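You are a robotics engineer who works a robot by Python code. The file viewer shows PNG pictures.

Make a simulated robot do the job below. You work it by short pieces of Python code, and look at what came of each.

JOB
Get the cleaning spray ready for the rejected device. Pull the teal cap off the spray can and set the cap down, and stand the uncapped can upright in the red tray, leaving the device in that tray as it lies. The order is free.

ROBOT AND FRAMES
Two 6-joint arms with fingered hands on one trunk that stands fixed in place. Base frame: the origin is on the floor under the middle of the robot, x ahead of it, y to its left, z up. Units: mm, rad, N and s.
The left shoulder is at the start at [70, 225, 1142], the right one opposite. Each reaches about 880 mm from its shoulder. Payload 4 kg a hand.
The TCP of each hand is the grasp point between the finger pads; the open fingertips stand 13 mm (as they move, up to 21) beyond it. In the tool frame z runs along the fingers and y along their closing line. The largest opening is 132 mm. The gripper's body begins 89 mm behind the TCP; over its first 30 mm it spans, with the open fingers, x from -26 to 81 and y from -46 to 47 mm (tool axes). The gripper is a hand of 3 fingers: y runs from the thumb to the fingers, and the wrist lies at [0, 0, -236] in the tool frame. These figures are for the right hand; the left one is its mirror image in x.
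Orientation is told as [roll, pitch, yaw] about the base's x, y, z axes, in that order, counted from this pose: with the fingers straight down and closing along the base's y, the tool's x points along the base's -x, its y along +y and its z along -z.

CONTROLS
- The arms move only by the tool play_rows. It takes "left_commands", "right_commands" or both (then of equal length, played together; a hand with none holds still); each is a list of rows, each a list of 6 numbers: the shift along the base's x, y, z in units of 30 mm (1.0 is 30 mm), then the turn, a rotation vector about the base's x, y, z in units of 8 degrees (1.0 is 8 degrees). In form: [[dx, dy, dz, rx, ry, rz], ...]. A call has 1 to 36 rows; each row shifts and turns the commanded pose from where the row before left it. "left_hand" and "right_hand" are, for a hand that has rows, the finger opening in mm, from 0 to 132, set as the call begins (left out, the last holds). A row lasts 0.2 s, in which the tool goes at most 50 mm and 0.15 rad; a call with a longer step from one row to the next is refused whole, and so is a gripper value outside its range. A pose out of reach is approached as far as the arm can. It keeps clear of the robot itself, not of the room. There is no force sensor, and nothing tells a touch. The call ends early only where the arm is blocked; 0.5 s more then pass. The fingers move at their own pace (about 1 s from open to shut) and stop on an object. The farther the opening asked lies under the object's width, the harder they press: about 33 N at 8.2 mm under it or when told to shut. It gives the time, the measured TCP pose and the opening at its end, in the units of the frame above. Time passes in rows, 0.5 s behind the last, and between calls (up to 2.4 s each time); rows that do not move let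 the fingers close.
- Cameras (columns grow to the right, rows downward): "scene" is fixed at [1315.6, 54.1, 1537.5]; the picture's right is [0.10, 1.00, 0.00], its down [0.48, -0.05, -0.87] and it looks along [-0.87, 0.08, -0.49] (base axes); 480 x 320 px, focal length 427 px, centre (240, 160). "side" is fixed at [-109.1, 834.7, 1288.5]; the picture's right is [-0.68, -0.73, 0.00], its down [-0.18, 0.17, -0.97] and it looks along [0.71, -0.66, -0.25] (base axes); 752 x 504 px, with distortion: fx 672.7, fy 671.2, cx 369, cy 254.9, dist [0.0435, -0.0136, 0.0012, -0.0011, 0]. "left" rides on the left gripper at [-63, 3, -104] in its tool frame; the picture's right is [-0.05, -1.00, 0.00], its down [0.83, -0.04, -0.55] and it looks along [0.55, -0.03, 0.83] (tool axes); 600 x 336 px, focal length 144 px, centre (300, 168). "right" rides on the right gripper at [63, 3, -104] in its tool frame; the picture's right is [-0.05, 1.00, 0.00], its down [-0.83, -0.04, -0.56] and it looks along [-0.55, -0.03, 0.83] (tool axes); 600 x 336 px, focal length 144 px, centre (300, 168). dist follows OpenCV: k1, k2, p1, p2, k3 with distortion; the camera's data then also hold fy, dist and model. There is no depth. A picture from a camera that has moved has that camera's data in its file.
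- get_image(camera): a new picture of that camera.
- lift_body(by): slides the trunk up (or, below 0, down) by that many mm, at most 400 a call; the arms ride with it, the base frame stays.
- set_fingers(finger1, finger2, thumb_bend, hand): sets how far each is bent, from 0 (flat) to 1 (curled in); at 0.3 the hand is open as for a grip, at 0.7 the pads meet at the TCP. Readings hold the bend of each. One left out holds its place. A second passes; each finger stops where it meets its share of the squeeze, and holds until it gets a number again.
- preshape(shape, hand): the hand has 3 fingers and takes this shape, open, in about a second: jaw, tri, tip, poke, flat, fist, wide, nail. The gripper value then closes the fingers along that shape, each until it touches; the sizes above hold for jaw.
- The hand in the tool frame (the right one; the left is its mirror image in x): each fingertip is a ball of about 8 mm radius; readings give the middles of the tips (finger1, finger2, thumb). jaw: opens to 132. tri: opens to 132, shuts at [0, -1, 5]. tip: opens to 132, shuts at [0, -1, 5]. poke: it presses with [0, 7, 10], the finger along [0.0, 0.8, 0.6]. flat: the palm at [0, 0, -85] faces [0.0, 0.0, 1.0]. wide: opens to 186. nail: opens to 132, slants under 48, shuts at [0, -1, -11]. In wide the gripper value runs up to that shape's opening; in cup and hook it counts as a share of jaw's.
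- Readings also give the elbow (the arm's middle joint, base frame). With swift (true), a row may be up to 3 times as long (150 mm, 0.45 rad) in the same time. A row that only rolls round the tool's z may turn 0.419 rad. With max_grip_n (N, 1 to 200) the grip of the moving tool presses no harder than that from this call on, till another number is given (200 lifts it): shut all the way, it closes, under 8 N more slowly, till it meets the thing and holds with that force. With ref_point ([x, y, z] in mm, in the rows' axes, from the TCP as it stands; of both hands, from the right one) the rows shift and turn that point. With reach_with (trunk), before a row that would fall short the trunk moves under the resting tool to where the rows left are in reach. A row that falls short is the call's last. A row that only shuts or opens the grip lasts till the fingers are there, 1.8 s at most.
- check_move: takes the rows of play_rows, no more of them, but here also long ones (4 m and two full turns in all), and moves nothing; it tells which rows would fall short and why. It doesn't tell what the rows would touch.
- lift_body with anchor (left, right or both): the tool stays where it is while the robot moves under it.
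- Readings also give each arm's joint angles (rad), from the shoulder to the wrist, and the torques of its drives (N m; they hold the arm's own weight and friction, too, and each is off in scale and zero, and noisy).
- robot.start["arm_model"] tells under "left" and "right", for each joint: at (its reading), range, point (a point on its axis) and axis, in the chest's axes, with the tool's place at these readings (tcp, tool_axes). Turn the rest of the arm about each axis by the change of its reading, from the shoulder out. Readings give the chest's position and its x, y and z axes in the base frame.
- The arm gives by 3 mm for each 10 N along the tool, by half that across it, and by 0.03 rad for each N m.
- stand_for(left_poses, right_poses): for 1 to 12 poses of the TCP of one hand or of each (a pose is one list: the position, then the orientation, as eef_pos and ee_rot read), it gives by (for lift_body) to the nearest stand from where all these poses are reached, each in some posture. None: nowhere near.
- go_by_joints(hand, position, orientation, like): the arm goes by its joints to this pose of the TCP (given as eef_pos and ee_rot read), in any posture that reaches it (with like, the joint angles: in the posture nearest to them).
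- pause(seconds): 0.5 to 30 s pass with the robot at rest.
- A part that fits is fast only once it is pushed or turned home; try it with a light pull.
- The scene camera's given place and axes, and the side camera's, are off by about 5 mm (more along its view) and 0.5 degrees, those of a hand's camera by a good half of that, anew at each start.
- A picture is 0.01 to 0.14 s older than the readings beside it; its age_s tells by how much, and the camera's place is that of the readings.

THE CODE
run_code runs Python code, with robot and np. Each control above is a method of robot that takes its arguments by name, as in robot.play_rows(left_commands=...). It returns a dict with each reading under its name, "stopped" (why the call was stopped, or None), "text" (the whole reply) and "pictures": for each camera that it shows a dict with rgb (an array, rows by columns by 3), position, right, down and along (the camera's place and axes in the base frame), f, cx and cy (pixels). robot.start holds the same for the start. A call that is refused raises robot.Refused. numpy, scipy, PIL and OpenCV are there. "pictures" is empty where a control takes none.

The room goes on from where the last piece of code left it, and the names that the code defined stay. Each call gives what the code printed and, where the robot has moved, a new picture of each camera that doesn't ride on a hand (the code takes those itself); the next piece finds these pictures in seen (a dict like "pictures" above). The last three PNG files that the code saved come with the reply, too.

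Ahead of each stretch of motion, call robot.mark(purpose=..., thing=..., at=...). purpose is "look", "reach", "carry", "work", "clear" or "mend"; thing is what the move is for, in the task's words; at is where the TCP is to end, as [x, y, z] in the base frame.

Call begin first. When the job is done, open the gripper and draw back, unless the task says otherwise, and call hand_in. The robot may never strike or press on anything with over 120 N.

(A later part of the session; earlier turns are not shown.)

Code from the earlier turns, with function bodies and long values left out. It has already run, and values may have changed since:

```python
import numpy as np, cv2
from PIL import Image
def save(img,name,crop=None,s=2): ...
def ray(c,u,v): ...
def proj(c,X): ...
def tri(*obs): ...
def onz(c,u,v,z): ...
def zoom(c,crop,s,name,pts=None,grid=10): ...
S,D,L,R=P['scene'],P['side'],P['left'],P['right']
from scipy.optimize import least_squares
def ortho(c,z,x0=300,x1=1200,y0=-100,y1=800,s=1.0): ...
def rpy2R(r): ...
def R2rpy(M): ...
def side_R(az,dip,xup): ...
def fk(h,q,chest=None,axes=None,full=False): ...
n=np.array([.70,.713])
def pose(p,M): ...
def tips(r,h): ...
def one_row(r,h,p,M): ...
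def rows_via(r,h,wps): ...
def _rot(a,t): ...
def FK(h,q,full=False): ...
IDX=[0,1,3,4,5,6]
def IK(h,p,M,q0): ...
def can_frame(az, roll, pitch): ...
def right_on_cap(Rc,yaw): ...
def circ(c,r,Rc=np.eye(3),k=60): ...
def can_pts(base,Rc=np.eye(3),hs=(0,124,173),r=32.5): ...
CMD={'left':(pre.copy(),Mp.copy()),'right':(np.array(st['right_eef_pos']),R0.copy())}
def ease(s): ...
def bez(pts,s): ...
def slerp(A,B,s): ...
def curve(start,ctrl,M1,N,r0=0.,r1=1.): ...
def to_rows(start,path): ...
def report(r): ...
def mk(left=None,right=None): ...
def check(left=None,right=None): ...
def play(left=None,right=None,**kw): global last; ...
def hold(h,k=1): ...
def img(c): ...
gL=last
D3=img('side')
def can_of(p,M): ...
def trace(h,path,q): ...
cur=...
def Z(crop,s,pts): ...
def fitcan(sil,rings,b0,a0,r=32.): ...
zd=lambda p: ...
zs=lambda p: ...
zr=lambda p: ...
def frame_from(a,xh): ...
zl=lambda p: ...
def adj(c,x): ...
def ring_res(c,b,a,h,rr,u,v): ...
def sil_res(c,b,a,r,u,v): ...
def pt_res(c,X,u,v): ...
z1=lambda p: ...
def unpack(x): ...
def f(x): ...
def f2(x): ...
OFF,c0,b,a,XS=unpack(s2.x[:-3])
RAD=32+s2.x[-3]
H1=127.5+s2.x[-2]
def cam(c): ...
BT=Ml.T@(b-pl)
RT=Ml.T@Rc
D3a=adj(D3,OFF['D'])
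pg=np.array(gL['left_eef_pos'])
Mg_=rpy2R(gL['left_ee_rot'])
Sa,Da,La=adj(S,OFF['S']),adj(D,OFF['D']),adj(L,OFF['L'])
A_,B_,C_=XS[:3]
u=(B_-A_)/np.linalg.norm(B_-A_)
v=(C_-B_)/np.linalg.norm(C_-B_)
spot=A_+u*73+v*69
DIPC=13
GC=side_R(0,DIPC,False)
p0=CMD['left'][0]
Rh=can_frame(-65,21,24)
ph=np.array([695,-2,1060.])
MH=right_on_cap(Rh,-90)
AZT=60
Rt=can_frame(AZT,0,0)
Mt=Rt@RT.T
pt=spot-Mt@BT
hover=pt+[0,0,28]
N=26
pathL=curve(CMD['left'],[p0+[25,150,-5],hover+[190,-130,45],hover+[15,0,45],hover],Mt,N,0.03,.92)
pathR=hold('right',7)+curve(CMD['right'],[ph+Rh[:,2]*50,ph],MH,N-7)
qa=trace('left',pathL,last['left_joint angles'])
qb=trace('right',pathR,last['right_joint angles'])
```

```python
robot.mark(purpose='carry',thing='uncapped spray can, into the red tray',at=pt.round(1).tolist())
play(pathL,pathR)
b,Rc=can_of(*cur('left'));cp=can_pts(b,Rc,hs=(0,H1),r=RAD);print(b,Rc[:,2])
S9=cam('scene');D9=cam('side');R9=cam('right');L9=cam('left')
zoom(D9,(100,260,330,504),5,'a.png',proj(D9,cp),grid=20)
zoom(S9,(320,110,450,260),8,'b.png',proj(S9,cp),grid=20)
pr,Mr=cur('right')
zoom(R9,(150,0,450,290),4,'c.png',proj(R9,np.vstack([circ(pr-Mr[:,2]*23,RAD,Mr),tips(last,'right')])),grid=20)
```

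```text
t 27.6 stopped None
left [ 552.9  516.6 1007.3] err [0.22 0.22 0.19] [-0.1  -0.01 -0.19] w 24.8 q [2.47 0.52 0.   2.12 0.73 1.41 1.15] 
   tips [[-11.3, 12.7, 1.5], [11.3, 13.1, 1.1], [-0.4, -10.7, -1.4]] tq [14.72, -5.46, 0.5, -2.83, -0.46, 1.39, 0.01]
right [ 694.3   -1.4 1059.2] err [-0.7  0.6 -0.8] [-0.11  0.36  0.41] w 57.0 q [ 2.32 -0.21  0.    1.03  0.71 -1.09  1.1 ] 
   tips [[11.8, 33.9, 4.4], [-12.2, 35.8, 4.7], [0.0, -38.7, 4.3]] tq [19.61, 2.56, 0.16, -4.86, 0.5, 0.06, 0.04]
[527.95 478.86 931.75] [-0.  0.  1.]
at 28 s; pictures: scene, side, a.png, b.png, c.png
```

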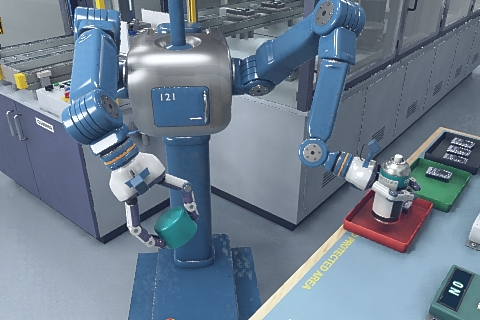

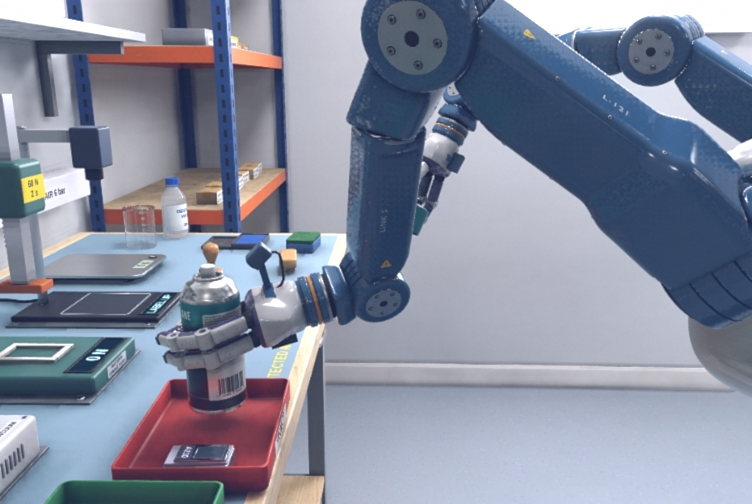

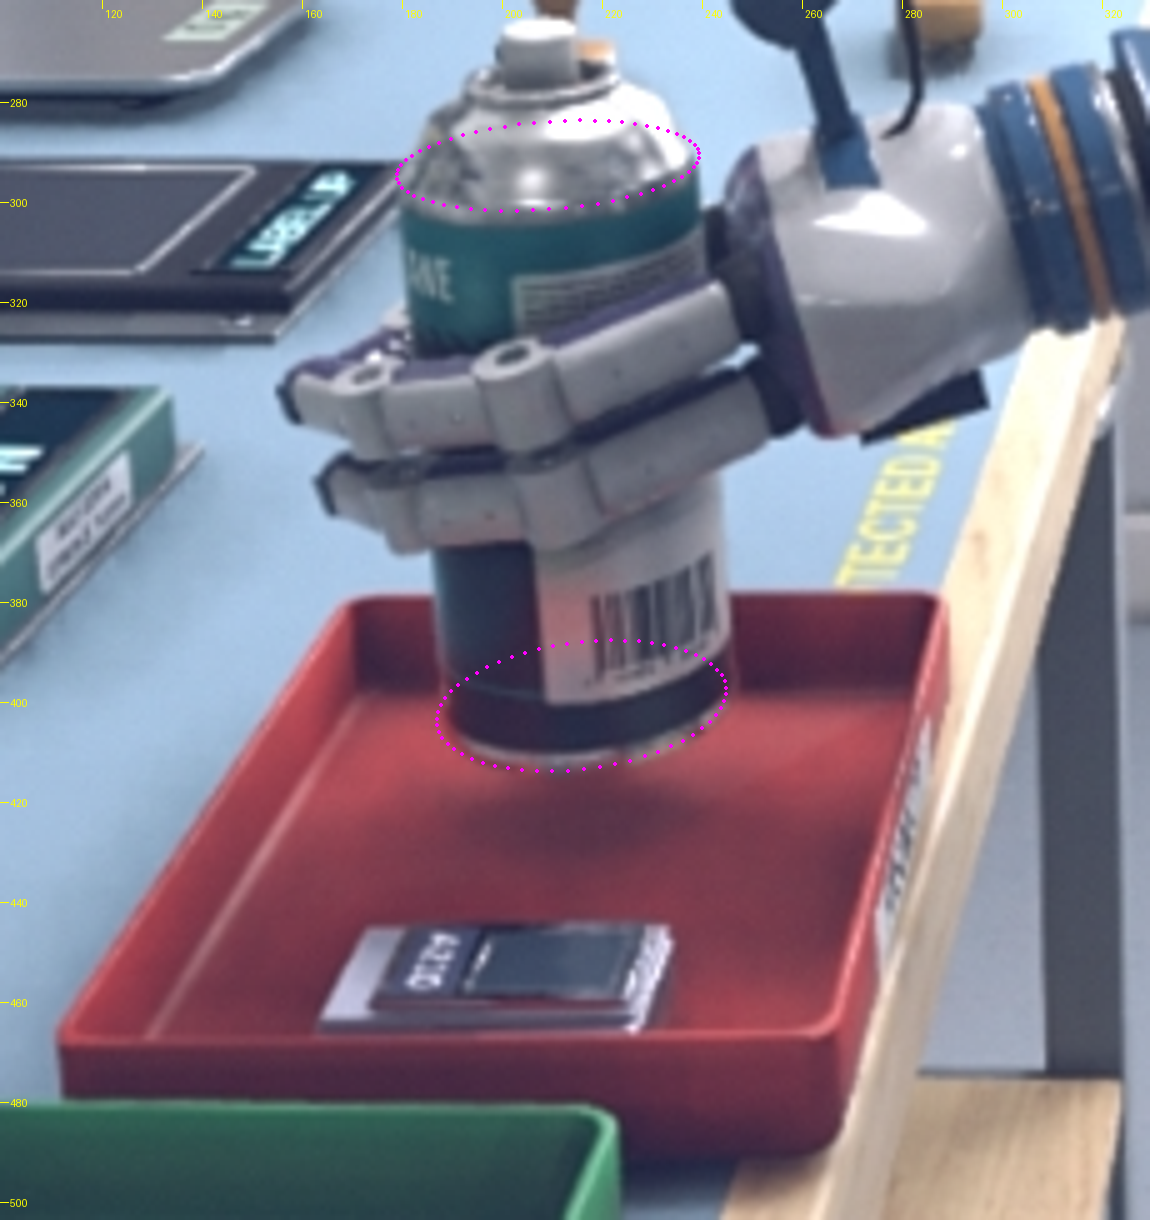

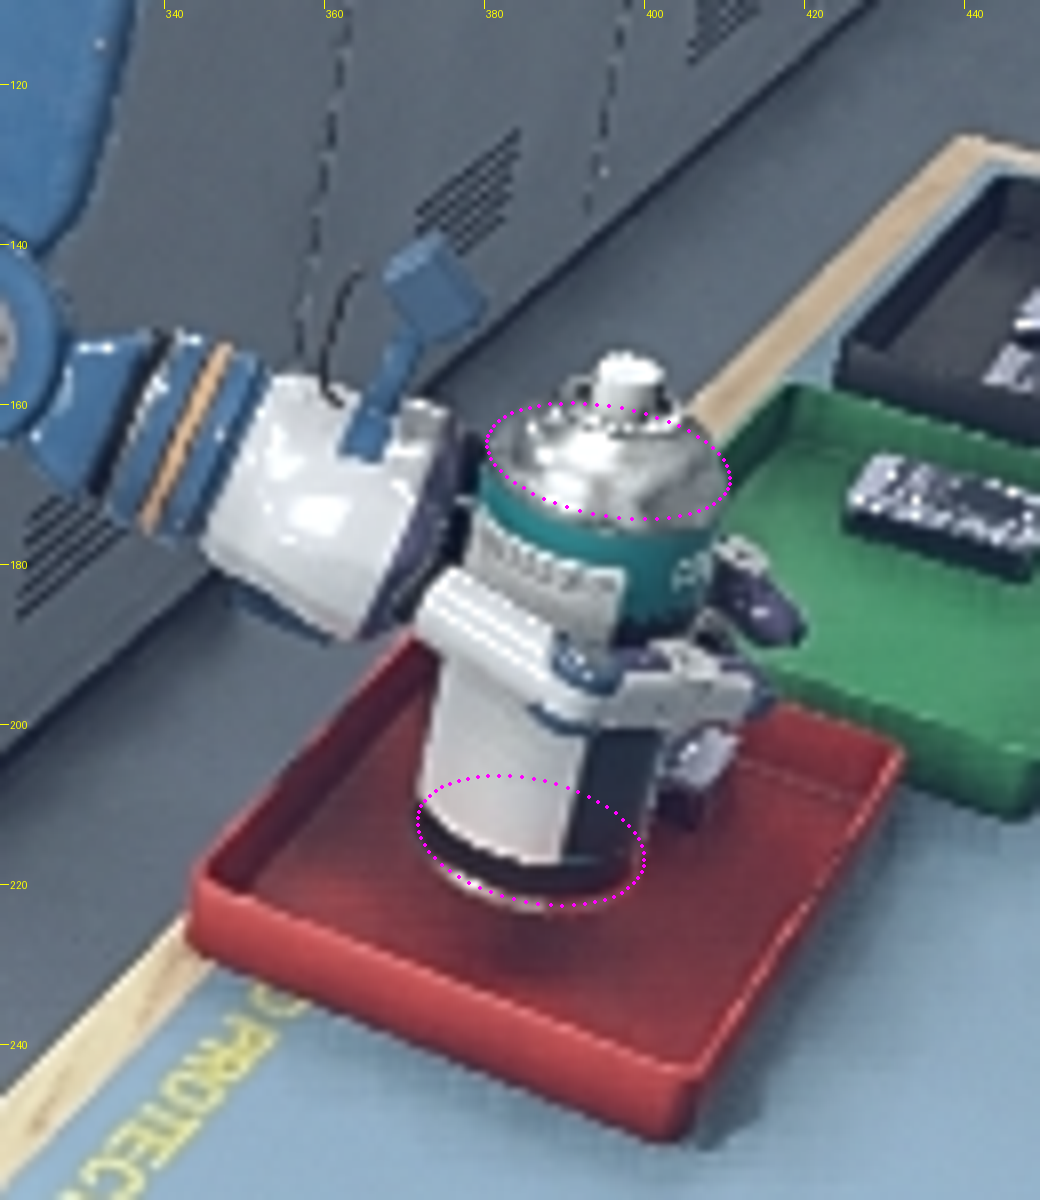

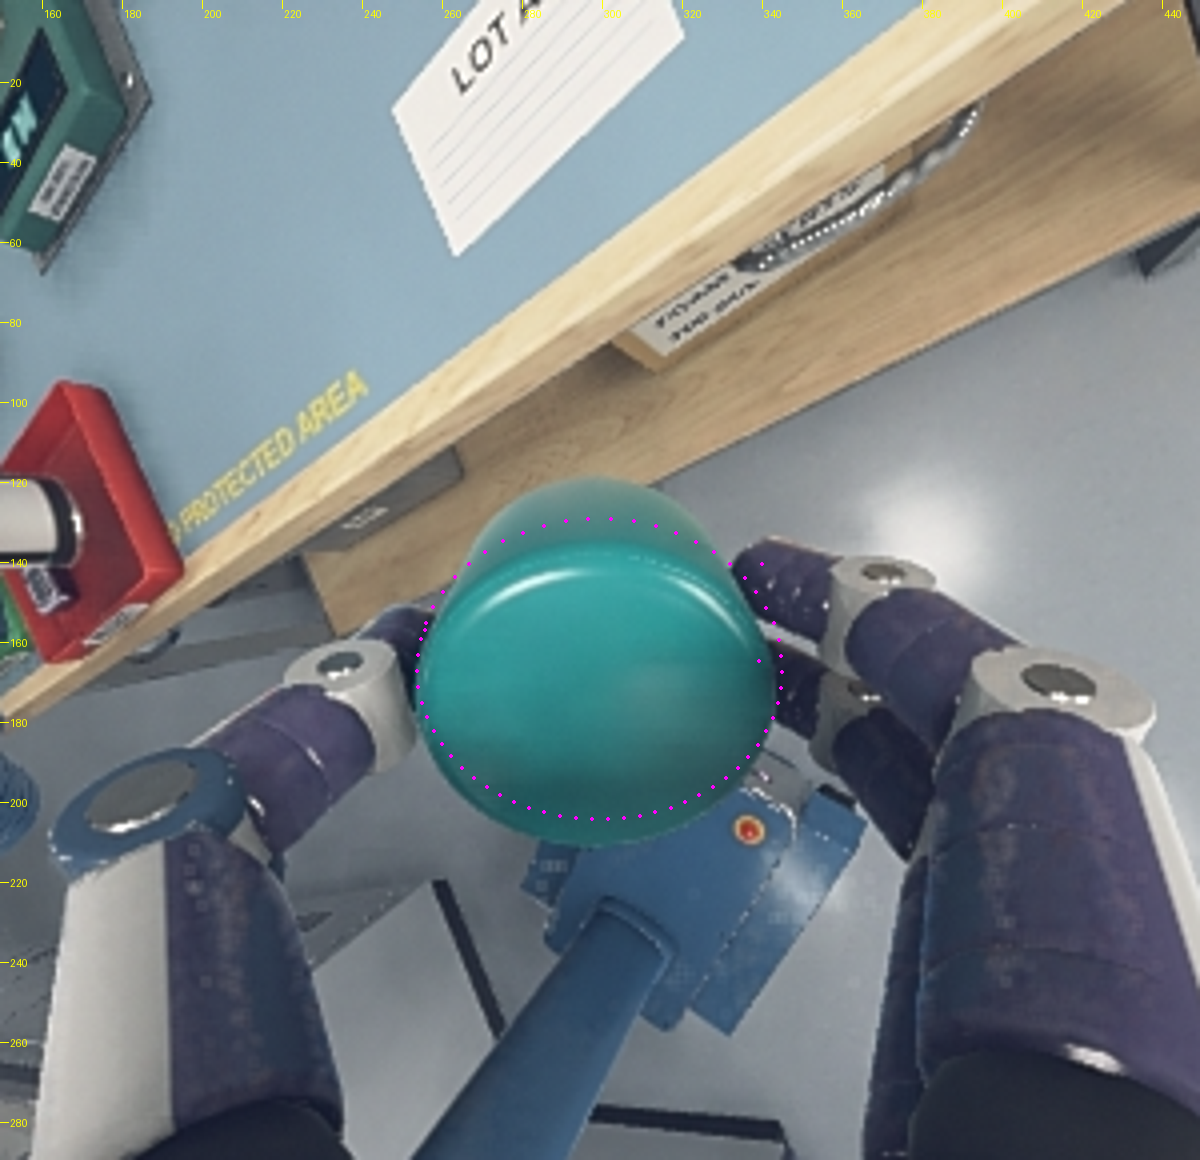

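```python
p,M=CMD['left']
play([(p-[0,0,d],M) for d in (5,13,20,25,28,30)])
b,Rc=can_of(*cur('left'));cp=can_pts(b,Rc,hs=(0,H1),r=RAD);print(b,Rc[:,2])
S10=cam('scene');D10=cam('side');L10=cam('left')
zoom(D10,(100,260,330,504),5,'a.png',proj(D10,cp),grid=20)
zoom(S10,(320,110,450,260),8,'b.png',proj(S10,cp),grid=20)
Image.fromarray(np.vstack([L9['rgb'],L10['rgb']])).resize((1200,1344)).save('c.png')
```

```text
t 29.2 stopped None
left [552.5 514.9 979.2] err [-0.18 -1.48  2.09] [-0.17 -0.03 -0.19] w 24.7 q [2.37 0.5  0.   2.09 0.72 1.41 1.23] 
   tips [[-11.3, 12.7, 1.5], [11.3, 13.1, 1.1], [-0.4, -10.7, -1.4]] tq [12.78, -4.81, 0.43, -1.18, 0.01, 0.31, 0.04]
right [ 692.2   -2.  1059.3] err [-2.8  0.  -0.7] [-0.17  0.4   0.28] w 57.0 q [ 2.32 -0.21  0.    1.03  0.71 -1.09  1.1 ] 
   tips [[11.8, 33.9, 4.4], [-12.2, 35.8, 4.7], [0.0, -38.7, 4.3]] tq [18.93, 2.05, 0.31, -4.68, 0.54, 0.07, 0.0]
[527.58 477.07 903.68] [-0.  0.  1.]
at 29 s; pictures: scene, side, a.png, b.png, c.png
```

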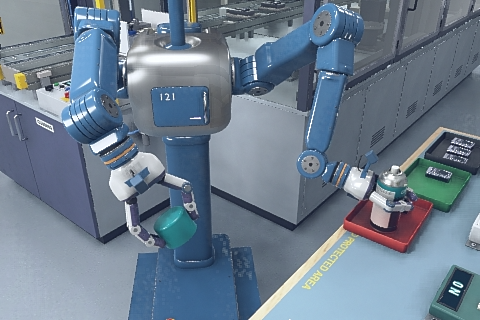

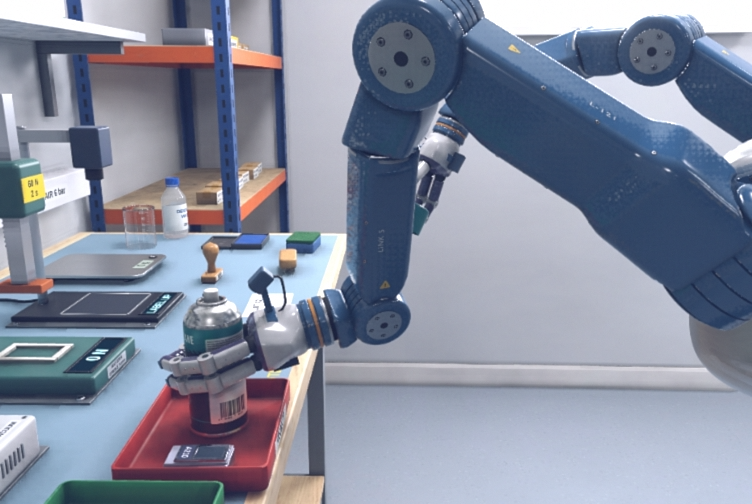

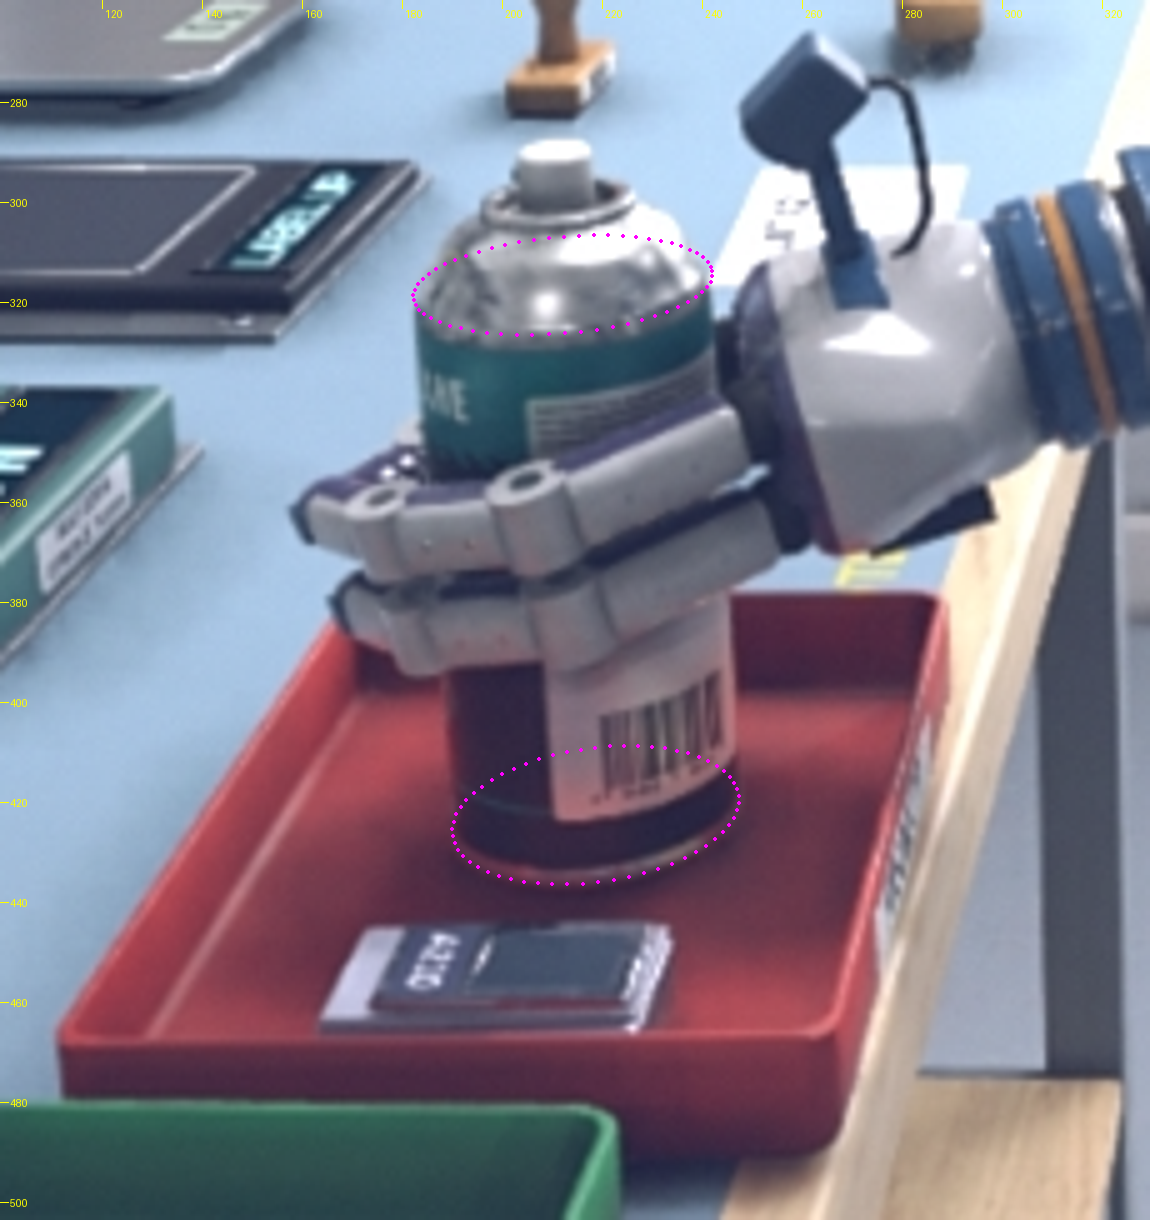

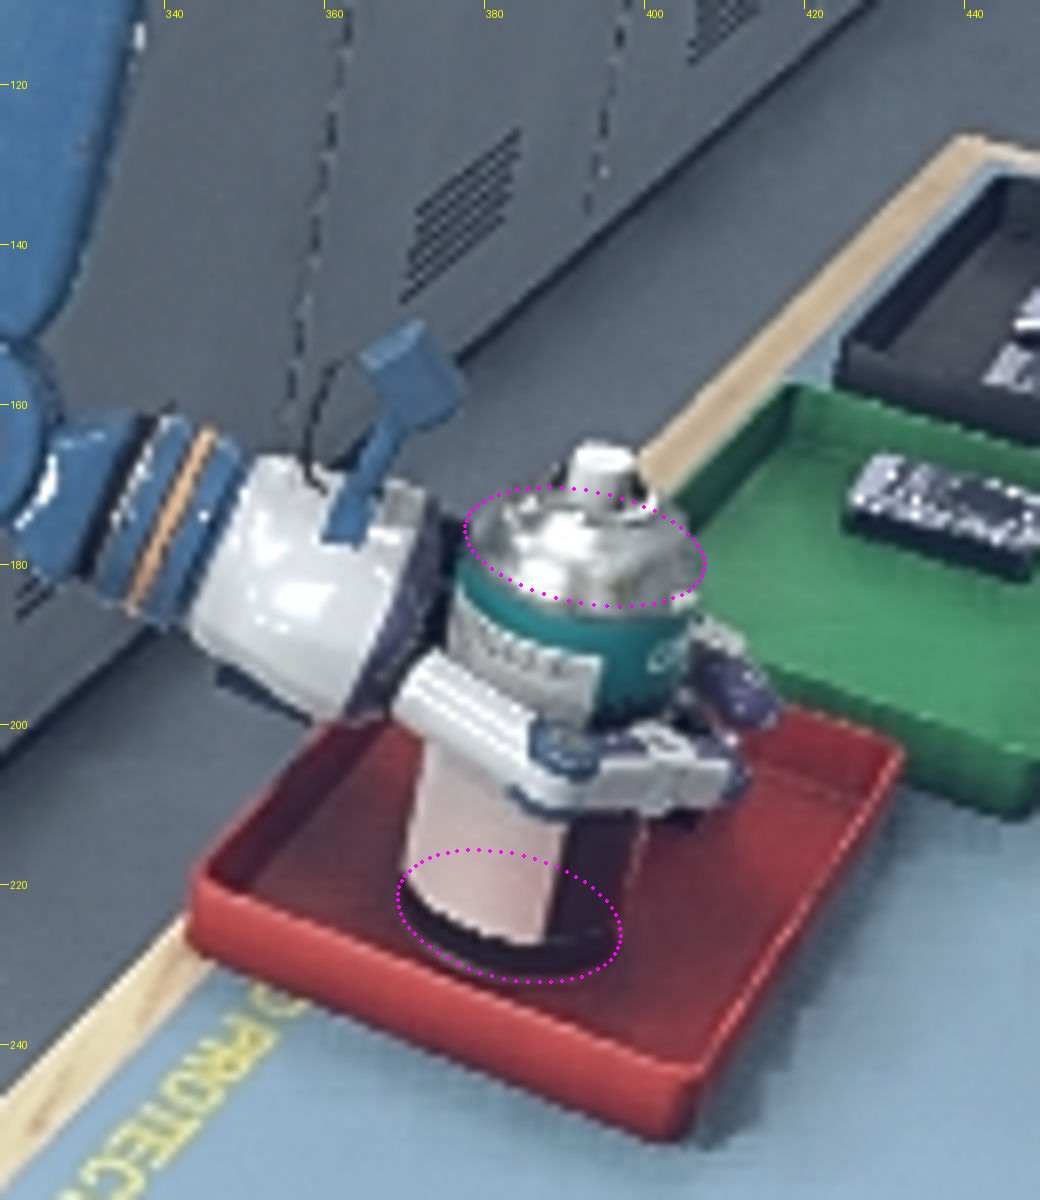

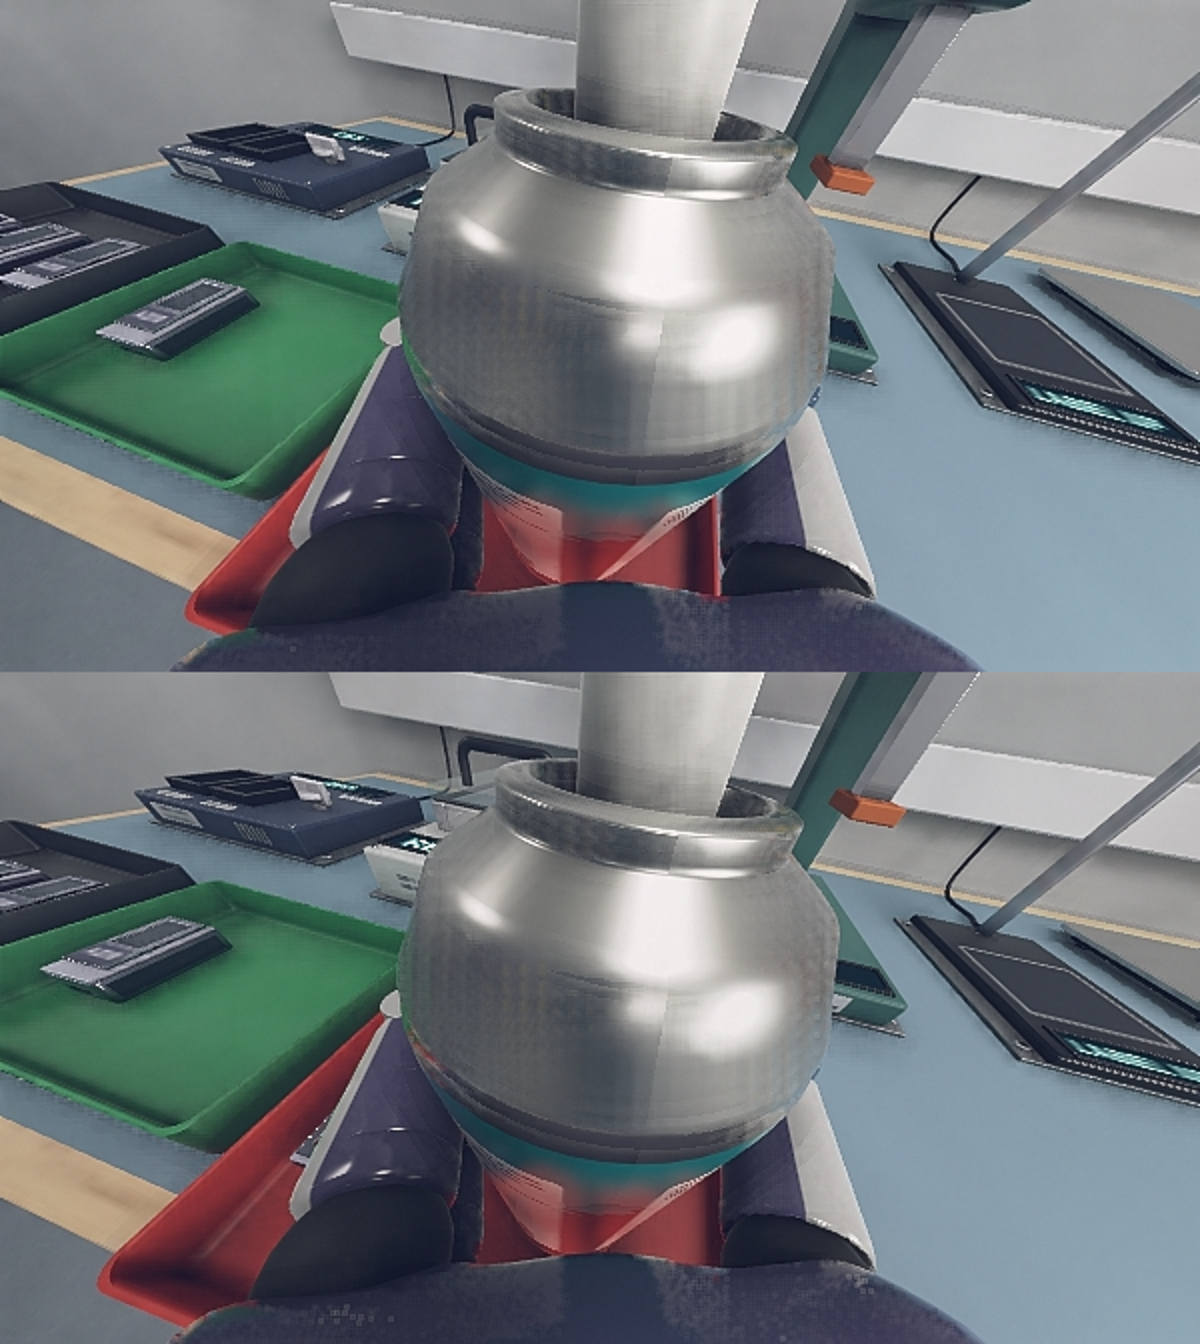

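```python
robot.mark(purpose='clear',thing='uncapped spray can',at=(CMD['left'][0]-Rt[:,0]*105+[0,0,15]).round(1).tolist())
play(hold('left',1),left_hand=110)
can_end=b.copy()
S11=cam('scene');D11=cam('side');R11=cam('right')
zoom(D11,(100,260,330,504),4,'a.png',proj(D11,cp),grid=20)
zoom(S11,(120,180,220,265),11,'b.png')
zoom(R11,(235,105,365,225),9,'c.png')
```

```text
t 31.4 stopped None
left [553.1 516.3 975.8] err [ 0.42 -0.08 -1.31] [-0.25  0.1  -0.14] w 109.2 q [2.37 0.5  0.   2.09 0.72 1.41 1.23] 
   tips [[-12.0, 63.3, 4.9], [11.8, 63.2, 4.8], [0.6, -64.0, 5.6]] tq [13.15, -4.13, 0.6, -2.19, -0.27, 0.96, -0.02]
right [ 692.7   -2.  1059.2] err [-2.3  0.  -0.8] [-0.17  0.4   0.28] w 57.0 q [ 2.32 -0.21  0.    1.03  0.71 -1.09  1.1 ] 
   tips [[11.8, 33.9, 4.4], [-12.2, 35.8, 4.7], [0.0, -38.7, 4.3]] tq [19.15, 2.06, 0.35, -4.58, 0.61, 0.12, 0.07]
at 31 s; pictures: scene, side, a.png, b.png, c.png
```

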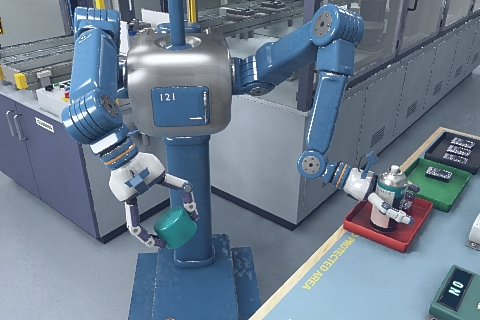

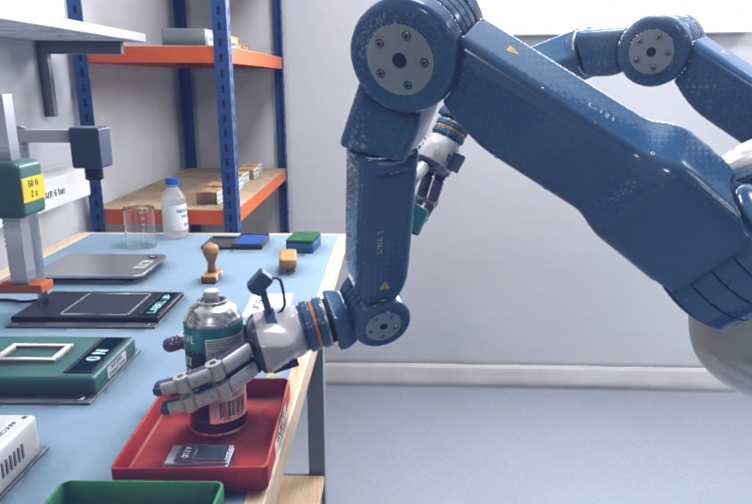

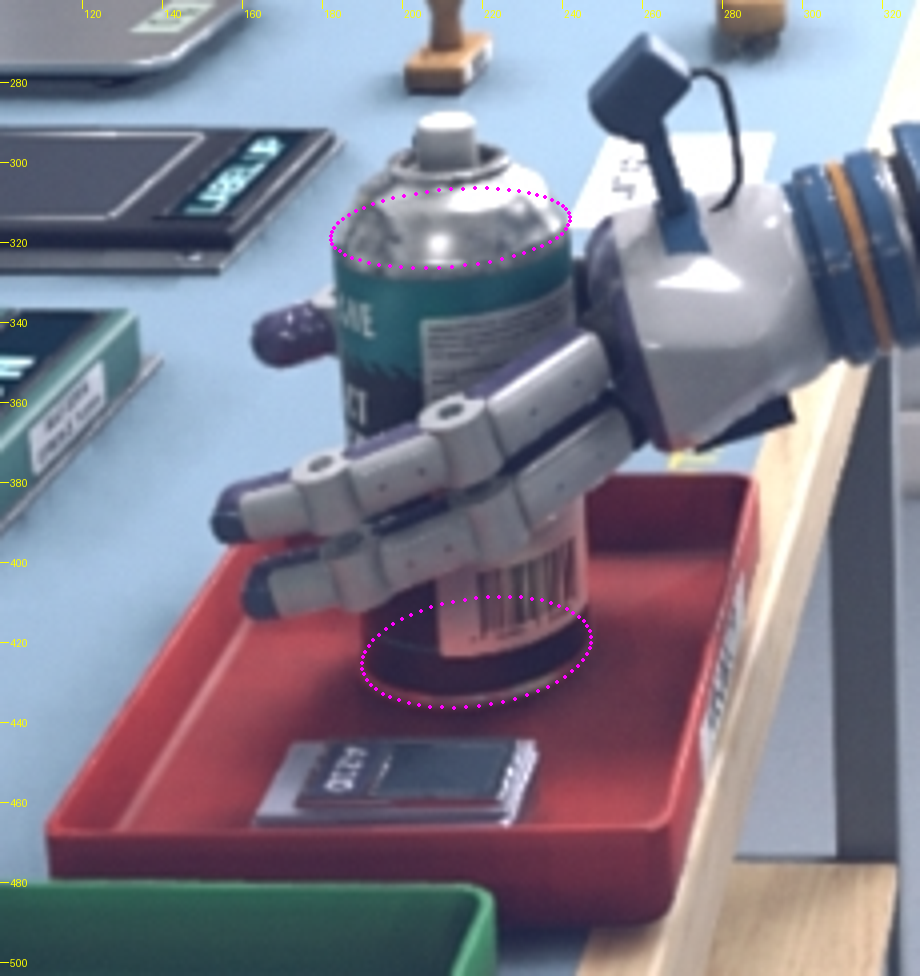

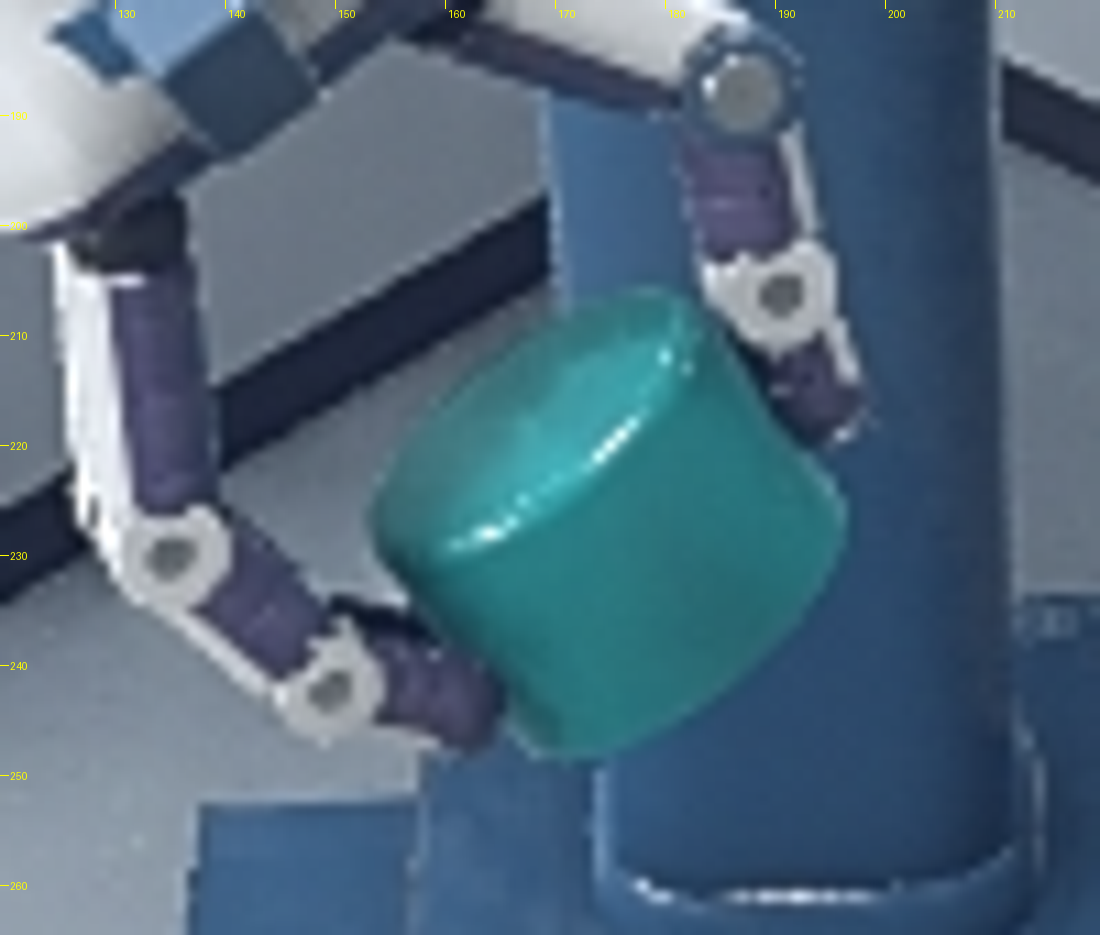

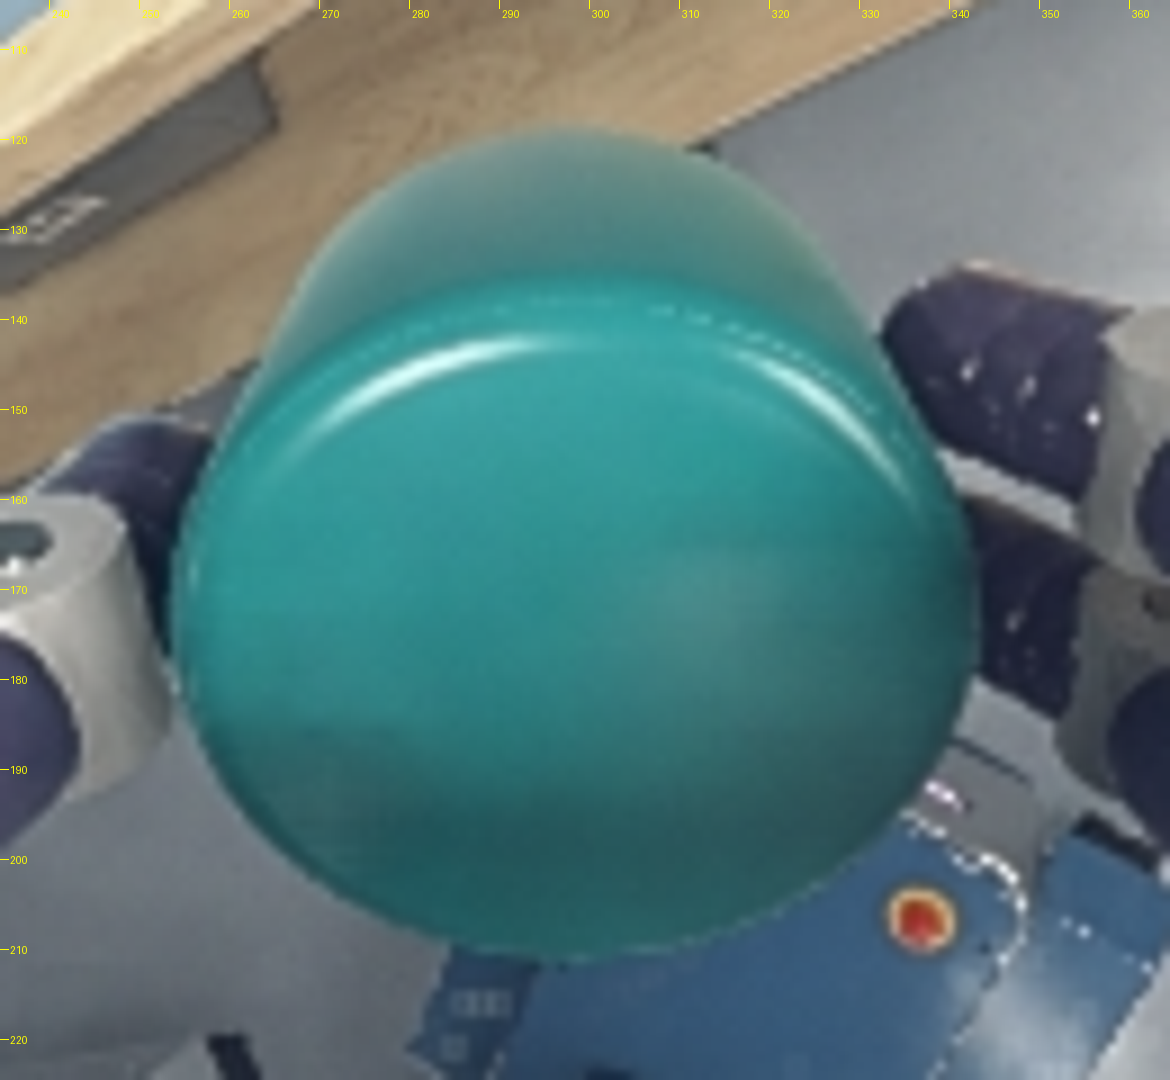

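```python
pr,Mr=cur('right')
zs=lambda p:Z((120,180),11,p);zr=lambda p:Z((235,105),9,p)
def fitcap(sil,rings,b0,a0,xh,wa=0.15):
    F=frame_from(a0,xh)
    def un(x):
        a=a0+(x[3]*F[:,0]+x[4]*F[:,1])/57.3;return b0+x[:3],a/np.linalg.norm(a),32+x[5]
    def f(x):
        b,a,r=un(x);out=[x[3]*wa,x[4]*wa,x[5]]+list(x[:3]*.05)
        for c,p in sil: out+=[sil_res(c,b,a,r,*uv) for uv in p]
        for c,h,dr,p in rings: out+=[ring_res(c,b,a,h,r+dr,*uv) for uv in p]
        return np.array(out)
    s=least_squares(f,np.zeros(6),loss='soft_l1',max_nfev=40);return un(s.x)+(s.fun[6:],)
silc=[(S11,zs([(420,612),(490,700),(730,345),(800,435)])),(R11,zr([(260,362),(215,447),(880,330),(935,440)]))]
ringc=[(S11,0,0,zs([(590,760),(700,708),(800,607)])),(S11,44.5,-1,zs([(420,420),(520,335),(620,289)])),
       (R11,0,0,zr([(570,127),(400,182),(760,185)])),(R11,44,-.7,zr([(570,963),(170,620),(981,620),(290,865),(840,877)]))]
cb,ca,cr,res_=fitcap(silc,ringc,pr+Mr[:,2]*23,-Mr[:,2],Rh[:,0]);print(cb,ca,cr,res_)
print('in right tool',Mr.T@(cb-pr),Mr.T@ca*57.3)
CB=Mr.T@(cb-pr);CA=Mr.T@ca
Fc=frame_from(ca,Rh[:,0]);capp=np.vstack([circ(cb,cr,Fc),circ(cb+ca*45,cr-.7,Fc)])
zoom(S11,(120,180,220,265),8,'a.png',proj(S11,capp));zoom(R11,(235,105,365,225),6,'b.png',proj(R11,capp))
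Mh=Fc@side_R(0,15,False)
gh=cb+ca*25.5-Mh[:,2]*4.5
preh=gh-Mh[:,2]*75
p0,M0=CMD['left']
out1=p0-Rt[:,0]*125+[0,0,15]
N=26
pathL=curve(CMD['left'],[p0-Rt[:,0]*150+[0,0,10],p0-Rt[:,0]*190+[70,-30,40],preh-Mh[:,2]*110+[70,60,0],preh-Mh[:,2]*50,preh],Mh,N,0.17,1)
HP=np.array([[x,y,z] for x in(-22,22) for y,z in((55,13),(72,5),(72,-45),(-55,13),(-72,5),(-72,-45),(50,-5),(-50,-5))])
qa=trace('left',pathL,last['left_joint angles'])
for (p,M),q in zip(pathL,qa):
    hp=p+HP@M.T
    print(p,q[IDX],'can gap',(np.linalg.norm(hp[:,:2]-can_end[:2],axis=1).min()-32).round(),'low',hp[:,2].min().round(),'cap gap',(np.linalg.norm(hp-(cb+ca*23),axis=1).min()-39).round())
check(pathL)
```

```text
[ 690.51    8.19 1039.23] [-0.12 -0.5   0.86] 33.31716741264553 [-0.87 -0.76 -0.66 -0.35  0.24  0.38  0.62  0.16 -0.7  -0.58  0.69  0.52  0.4   0.77 -0.05  0.29 -0.03 -1.51 -0.53 -0.13 -1.09 -0.86]
in right tool [-5.66 -1.16 21.77] [  1.77   1.1  -57.26]
[548.06 508.13 977.79] [2.37 0.47 2.11 0.74 1.43 1.26] can gap 22.0 low 951.0 cap gap 415.0
[541.99 496.3  978.94] [2.37 0.42 2.15 0.78 1.43 1.3 ] can gap 16.0 low 952.0 cap gap 405.0
[535.43 481.52 980.76] [2.38 0.35 2.18 0.83 1.43 1.35] can gap 12.0 low 953.0 cap gap 392.0
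[529.42 464.37 983.52] [2.38 0.26 2.21 0.9  1.4  1.4 ] can gap 13.0 low 956.0 cap gap 377.0
[524.97 445.3  987.6 ] [2.39 0.14 2.24 0.98 1.36 1.46] can gap 12.0 low 960.0 cap gap 360.0
[522.95 424.65 993.37] [2.41 0.   2.25 1.08 1.28 1.5 ] can gap 14.0 low 966.0 cap gap 340.0
[ 524.01  402.61 1001.16] [ 2.45 -0.1   2.31  1.06  1.23  1.53] can gap 17.0 low 975.0 cap gap 318.0
[ 528.45  379.29 1011.16] [ 2.5  -0.18  2.37  0.98  1.18  1.55] can gap 25.0 low 986.0 cap gap 294.0
[ 536.24  354.76 1023.36] [ 2.56 -0.26  2.42  0.89  1.12  1.57] can gap 39.0 low 996.0 cap gap 268.0
[ 546.99  329.11 1037.48] [ 2.63 -0.32  2.45  0.77  1.05  1.57] can gap 54.0 low 1008.0 cap gap 242.0
[ 560.02  302.52 1052.97] [ 2.71 -0.35  2.46  0.63  0.98  1.56] can gap 76.0 low 1020.0 cap gap 217.0
[ 574.39  275.25 1069.07] [ 2.78 -0.35  2.46  0.48  0.91  1.55] can gap 101.0 low 1033.0 cap gap 187.0
[ 589.1   247.68 1084.88] [ 2.85 -0.33  2.43  0.31  0.83  1.53] can gap 130.0 low 1047.0 cap gap 158.0
[ 603.14  220.31 1099.45] [ 2.89 -0.29  2.39  0.14  0.74  1.52] can gap 157.0 low 1059.0 cap gap 131.0
[ 615.7   193.69 1111.95] [ 2.92 -0.24  2.33 -0.06  0.66  1.54] can gap 181.0 low 1070.0 cap gap 109.0
[ 626.19  168.39 1121.72] [ 2.93 -0.2   2.27 -0.28  0.58  1.61] can gap 207.0 low 1078.0 cap gap 93.0
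[ 634.35  144.96 1128.42] [ 2.93 -0.16  2.2  -0.54  0.52  1.75] can gap 233.0 low 1084.0 cap gap 81.0
[ 640.25  123.86 1132.  ] [ 2.91 -0.14  2.12 -0.83  0.5   1.92] can gap 258.0 low 1087.0 cap gap 73.0
[ 644.2   105.41 1132.76] [ 2.89 -0.11  2.05 -1.1   0.51  2.1 ] can gap 281.0 low 1088.0 cap gap 65.0
[ 646.73   89.79 1131.23] [ 2.85 -0.1   1.98 -1.34  0.54  2.24] can gap 301.0 low 1087.0 cap gap 60.0
[ 648.4    77.02 1128.11] [ 2.81 -0.09  1.9  -1.52  0.59  2.35] can gap 320.0 low 1085.0 cap gap 57.0
[ 649.72   66.95 1124.15] [ 2.78 -0.08  1.84 -1.66  0.65  2.43] can gap 335.0 low 1081.0 cap gap 56.0
[ 651.04   59.34 1120.03] [ 2.74 -0.07  1.77 -1.77  0.7   2.48] can gap 348.0 low 1078.0 cap gap 54.0
[ 652.47   53.86 1116.29] [ 2.7  -0.07  1.72 -1.85  0.75  2.52] can gap 359.0 low 1075.0 cap gap 52.0
[ 653.92   50.17 1113.3 ] [ 2.67 -0.06  1.67 -1.91  0.79  2.54] can gap 367.0 low 1073.0 cap gap 51.0
[ 655.12   47.93 1111.26] [ 2.65 -0.06  1.63 -1.95  0.82  2.56] can gap 372.0 low 1071.0 cap gap 50.0
left hand would fall short: row 11, 12, 13, 14, 15, 16, 17, 18 (row 11: the arm would meet the robot's body; short by 32.0 mm and 0.14 rad; another posture of the arm reaches the last pose; with reach_with the robot looks for a place from which the rows are in reach)
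left fingertips at the last pose, as now bent (base frame): [[714.0, 54.0, 1136.0], [715.0, 71.0, 1119.0], [599.0, 27.0, 1090.0]]
at 31 s; pictures: scene, side, a.png, b.png
```

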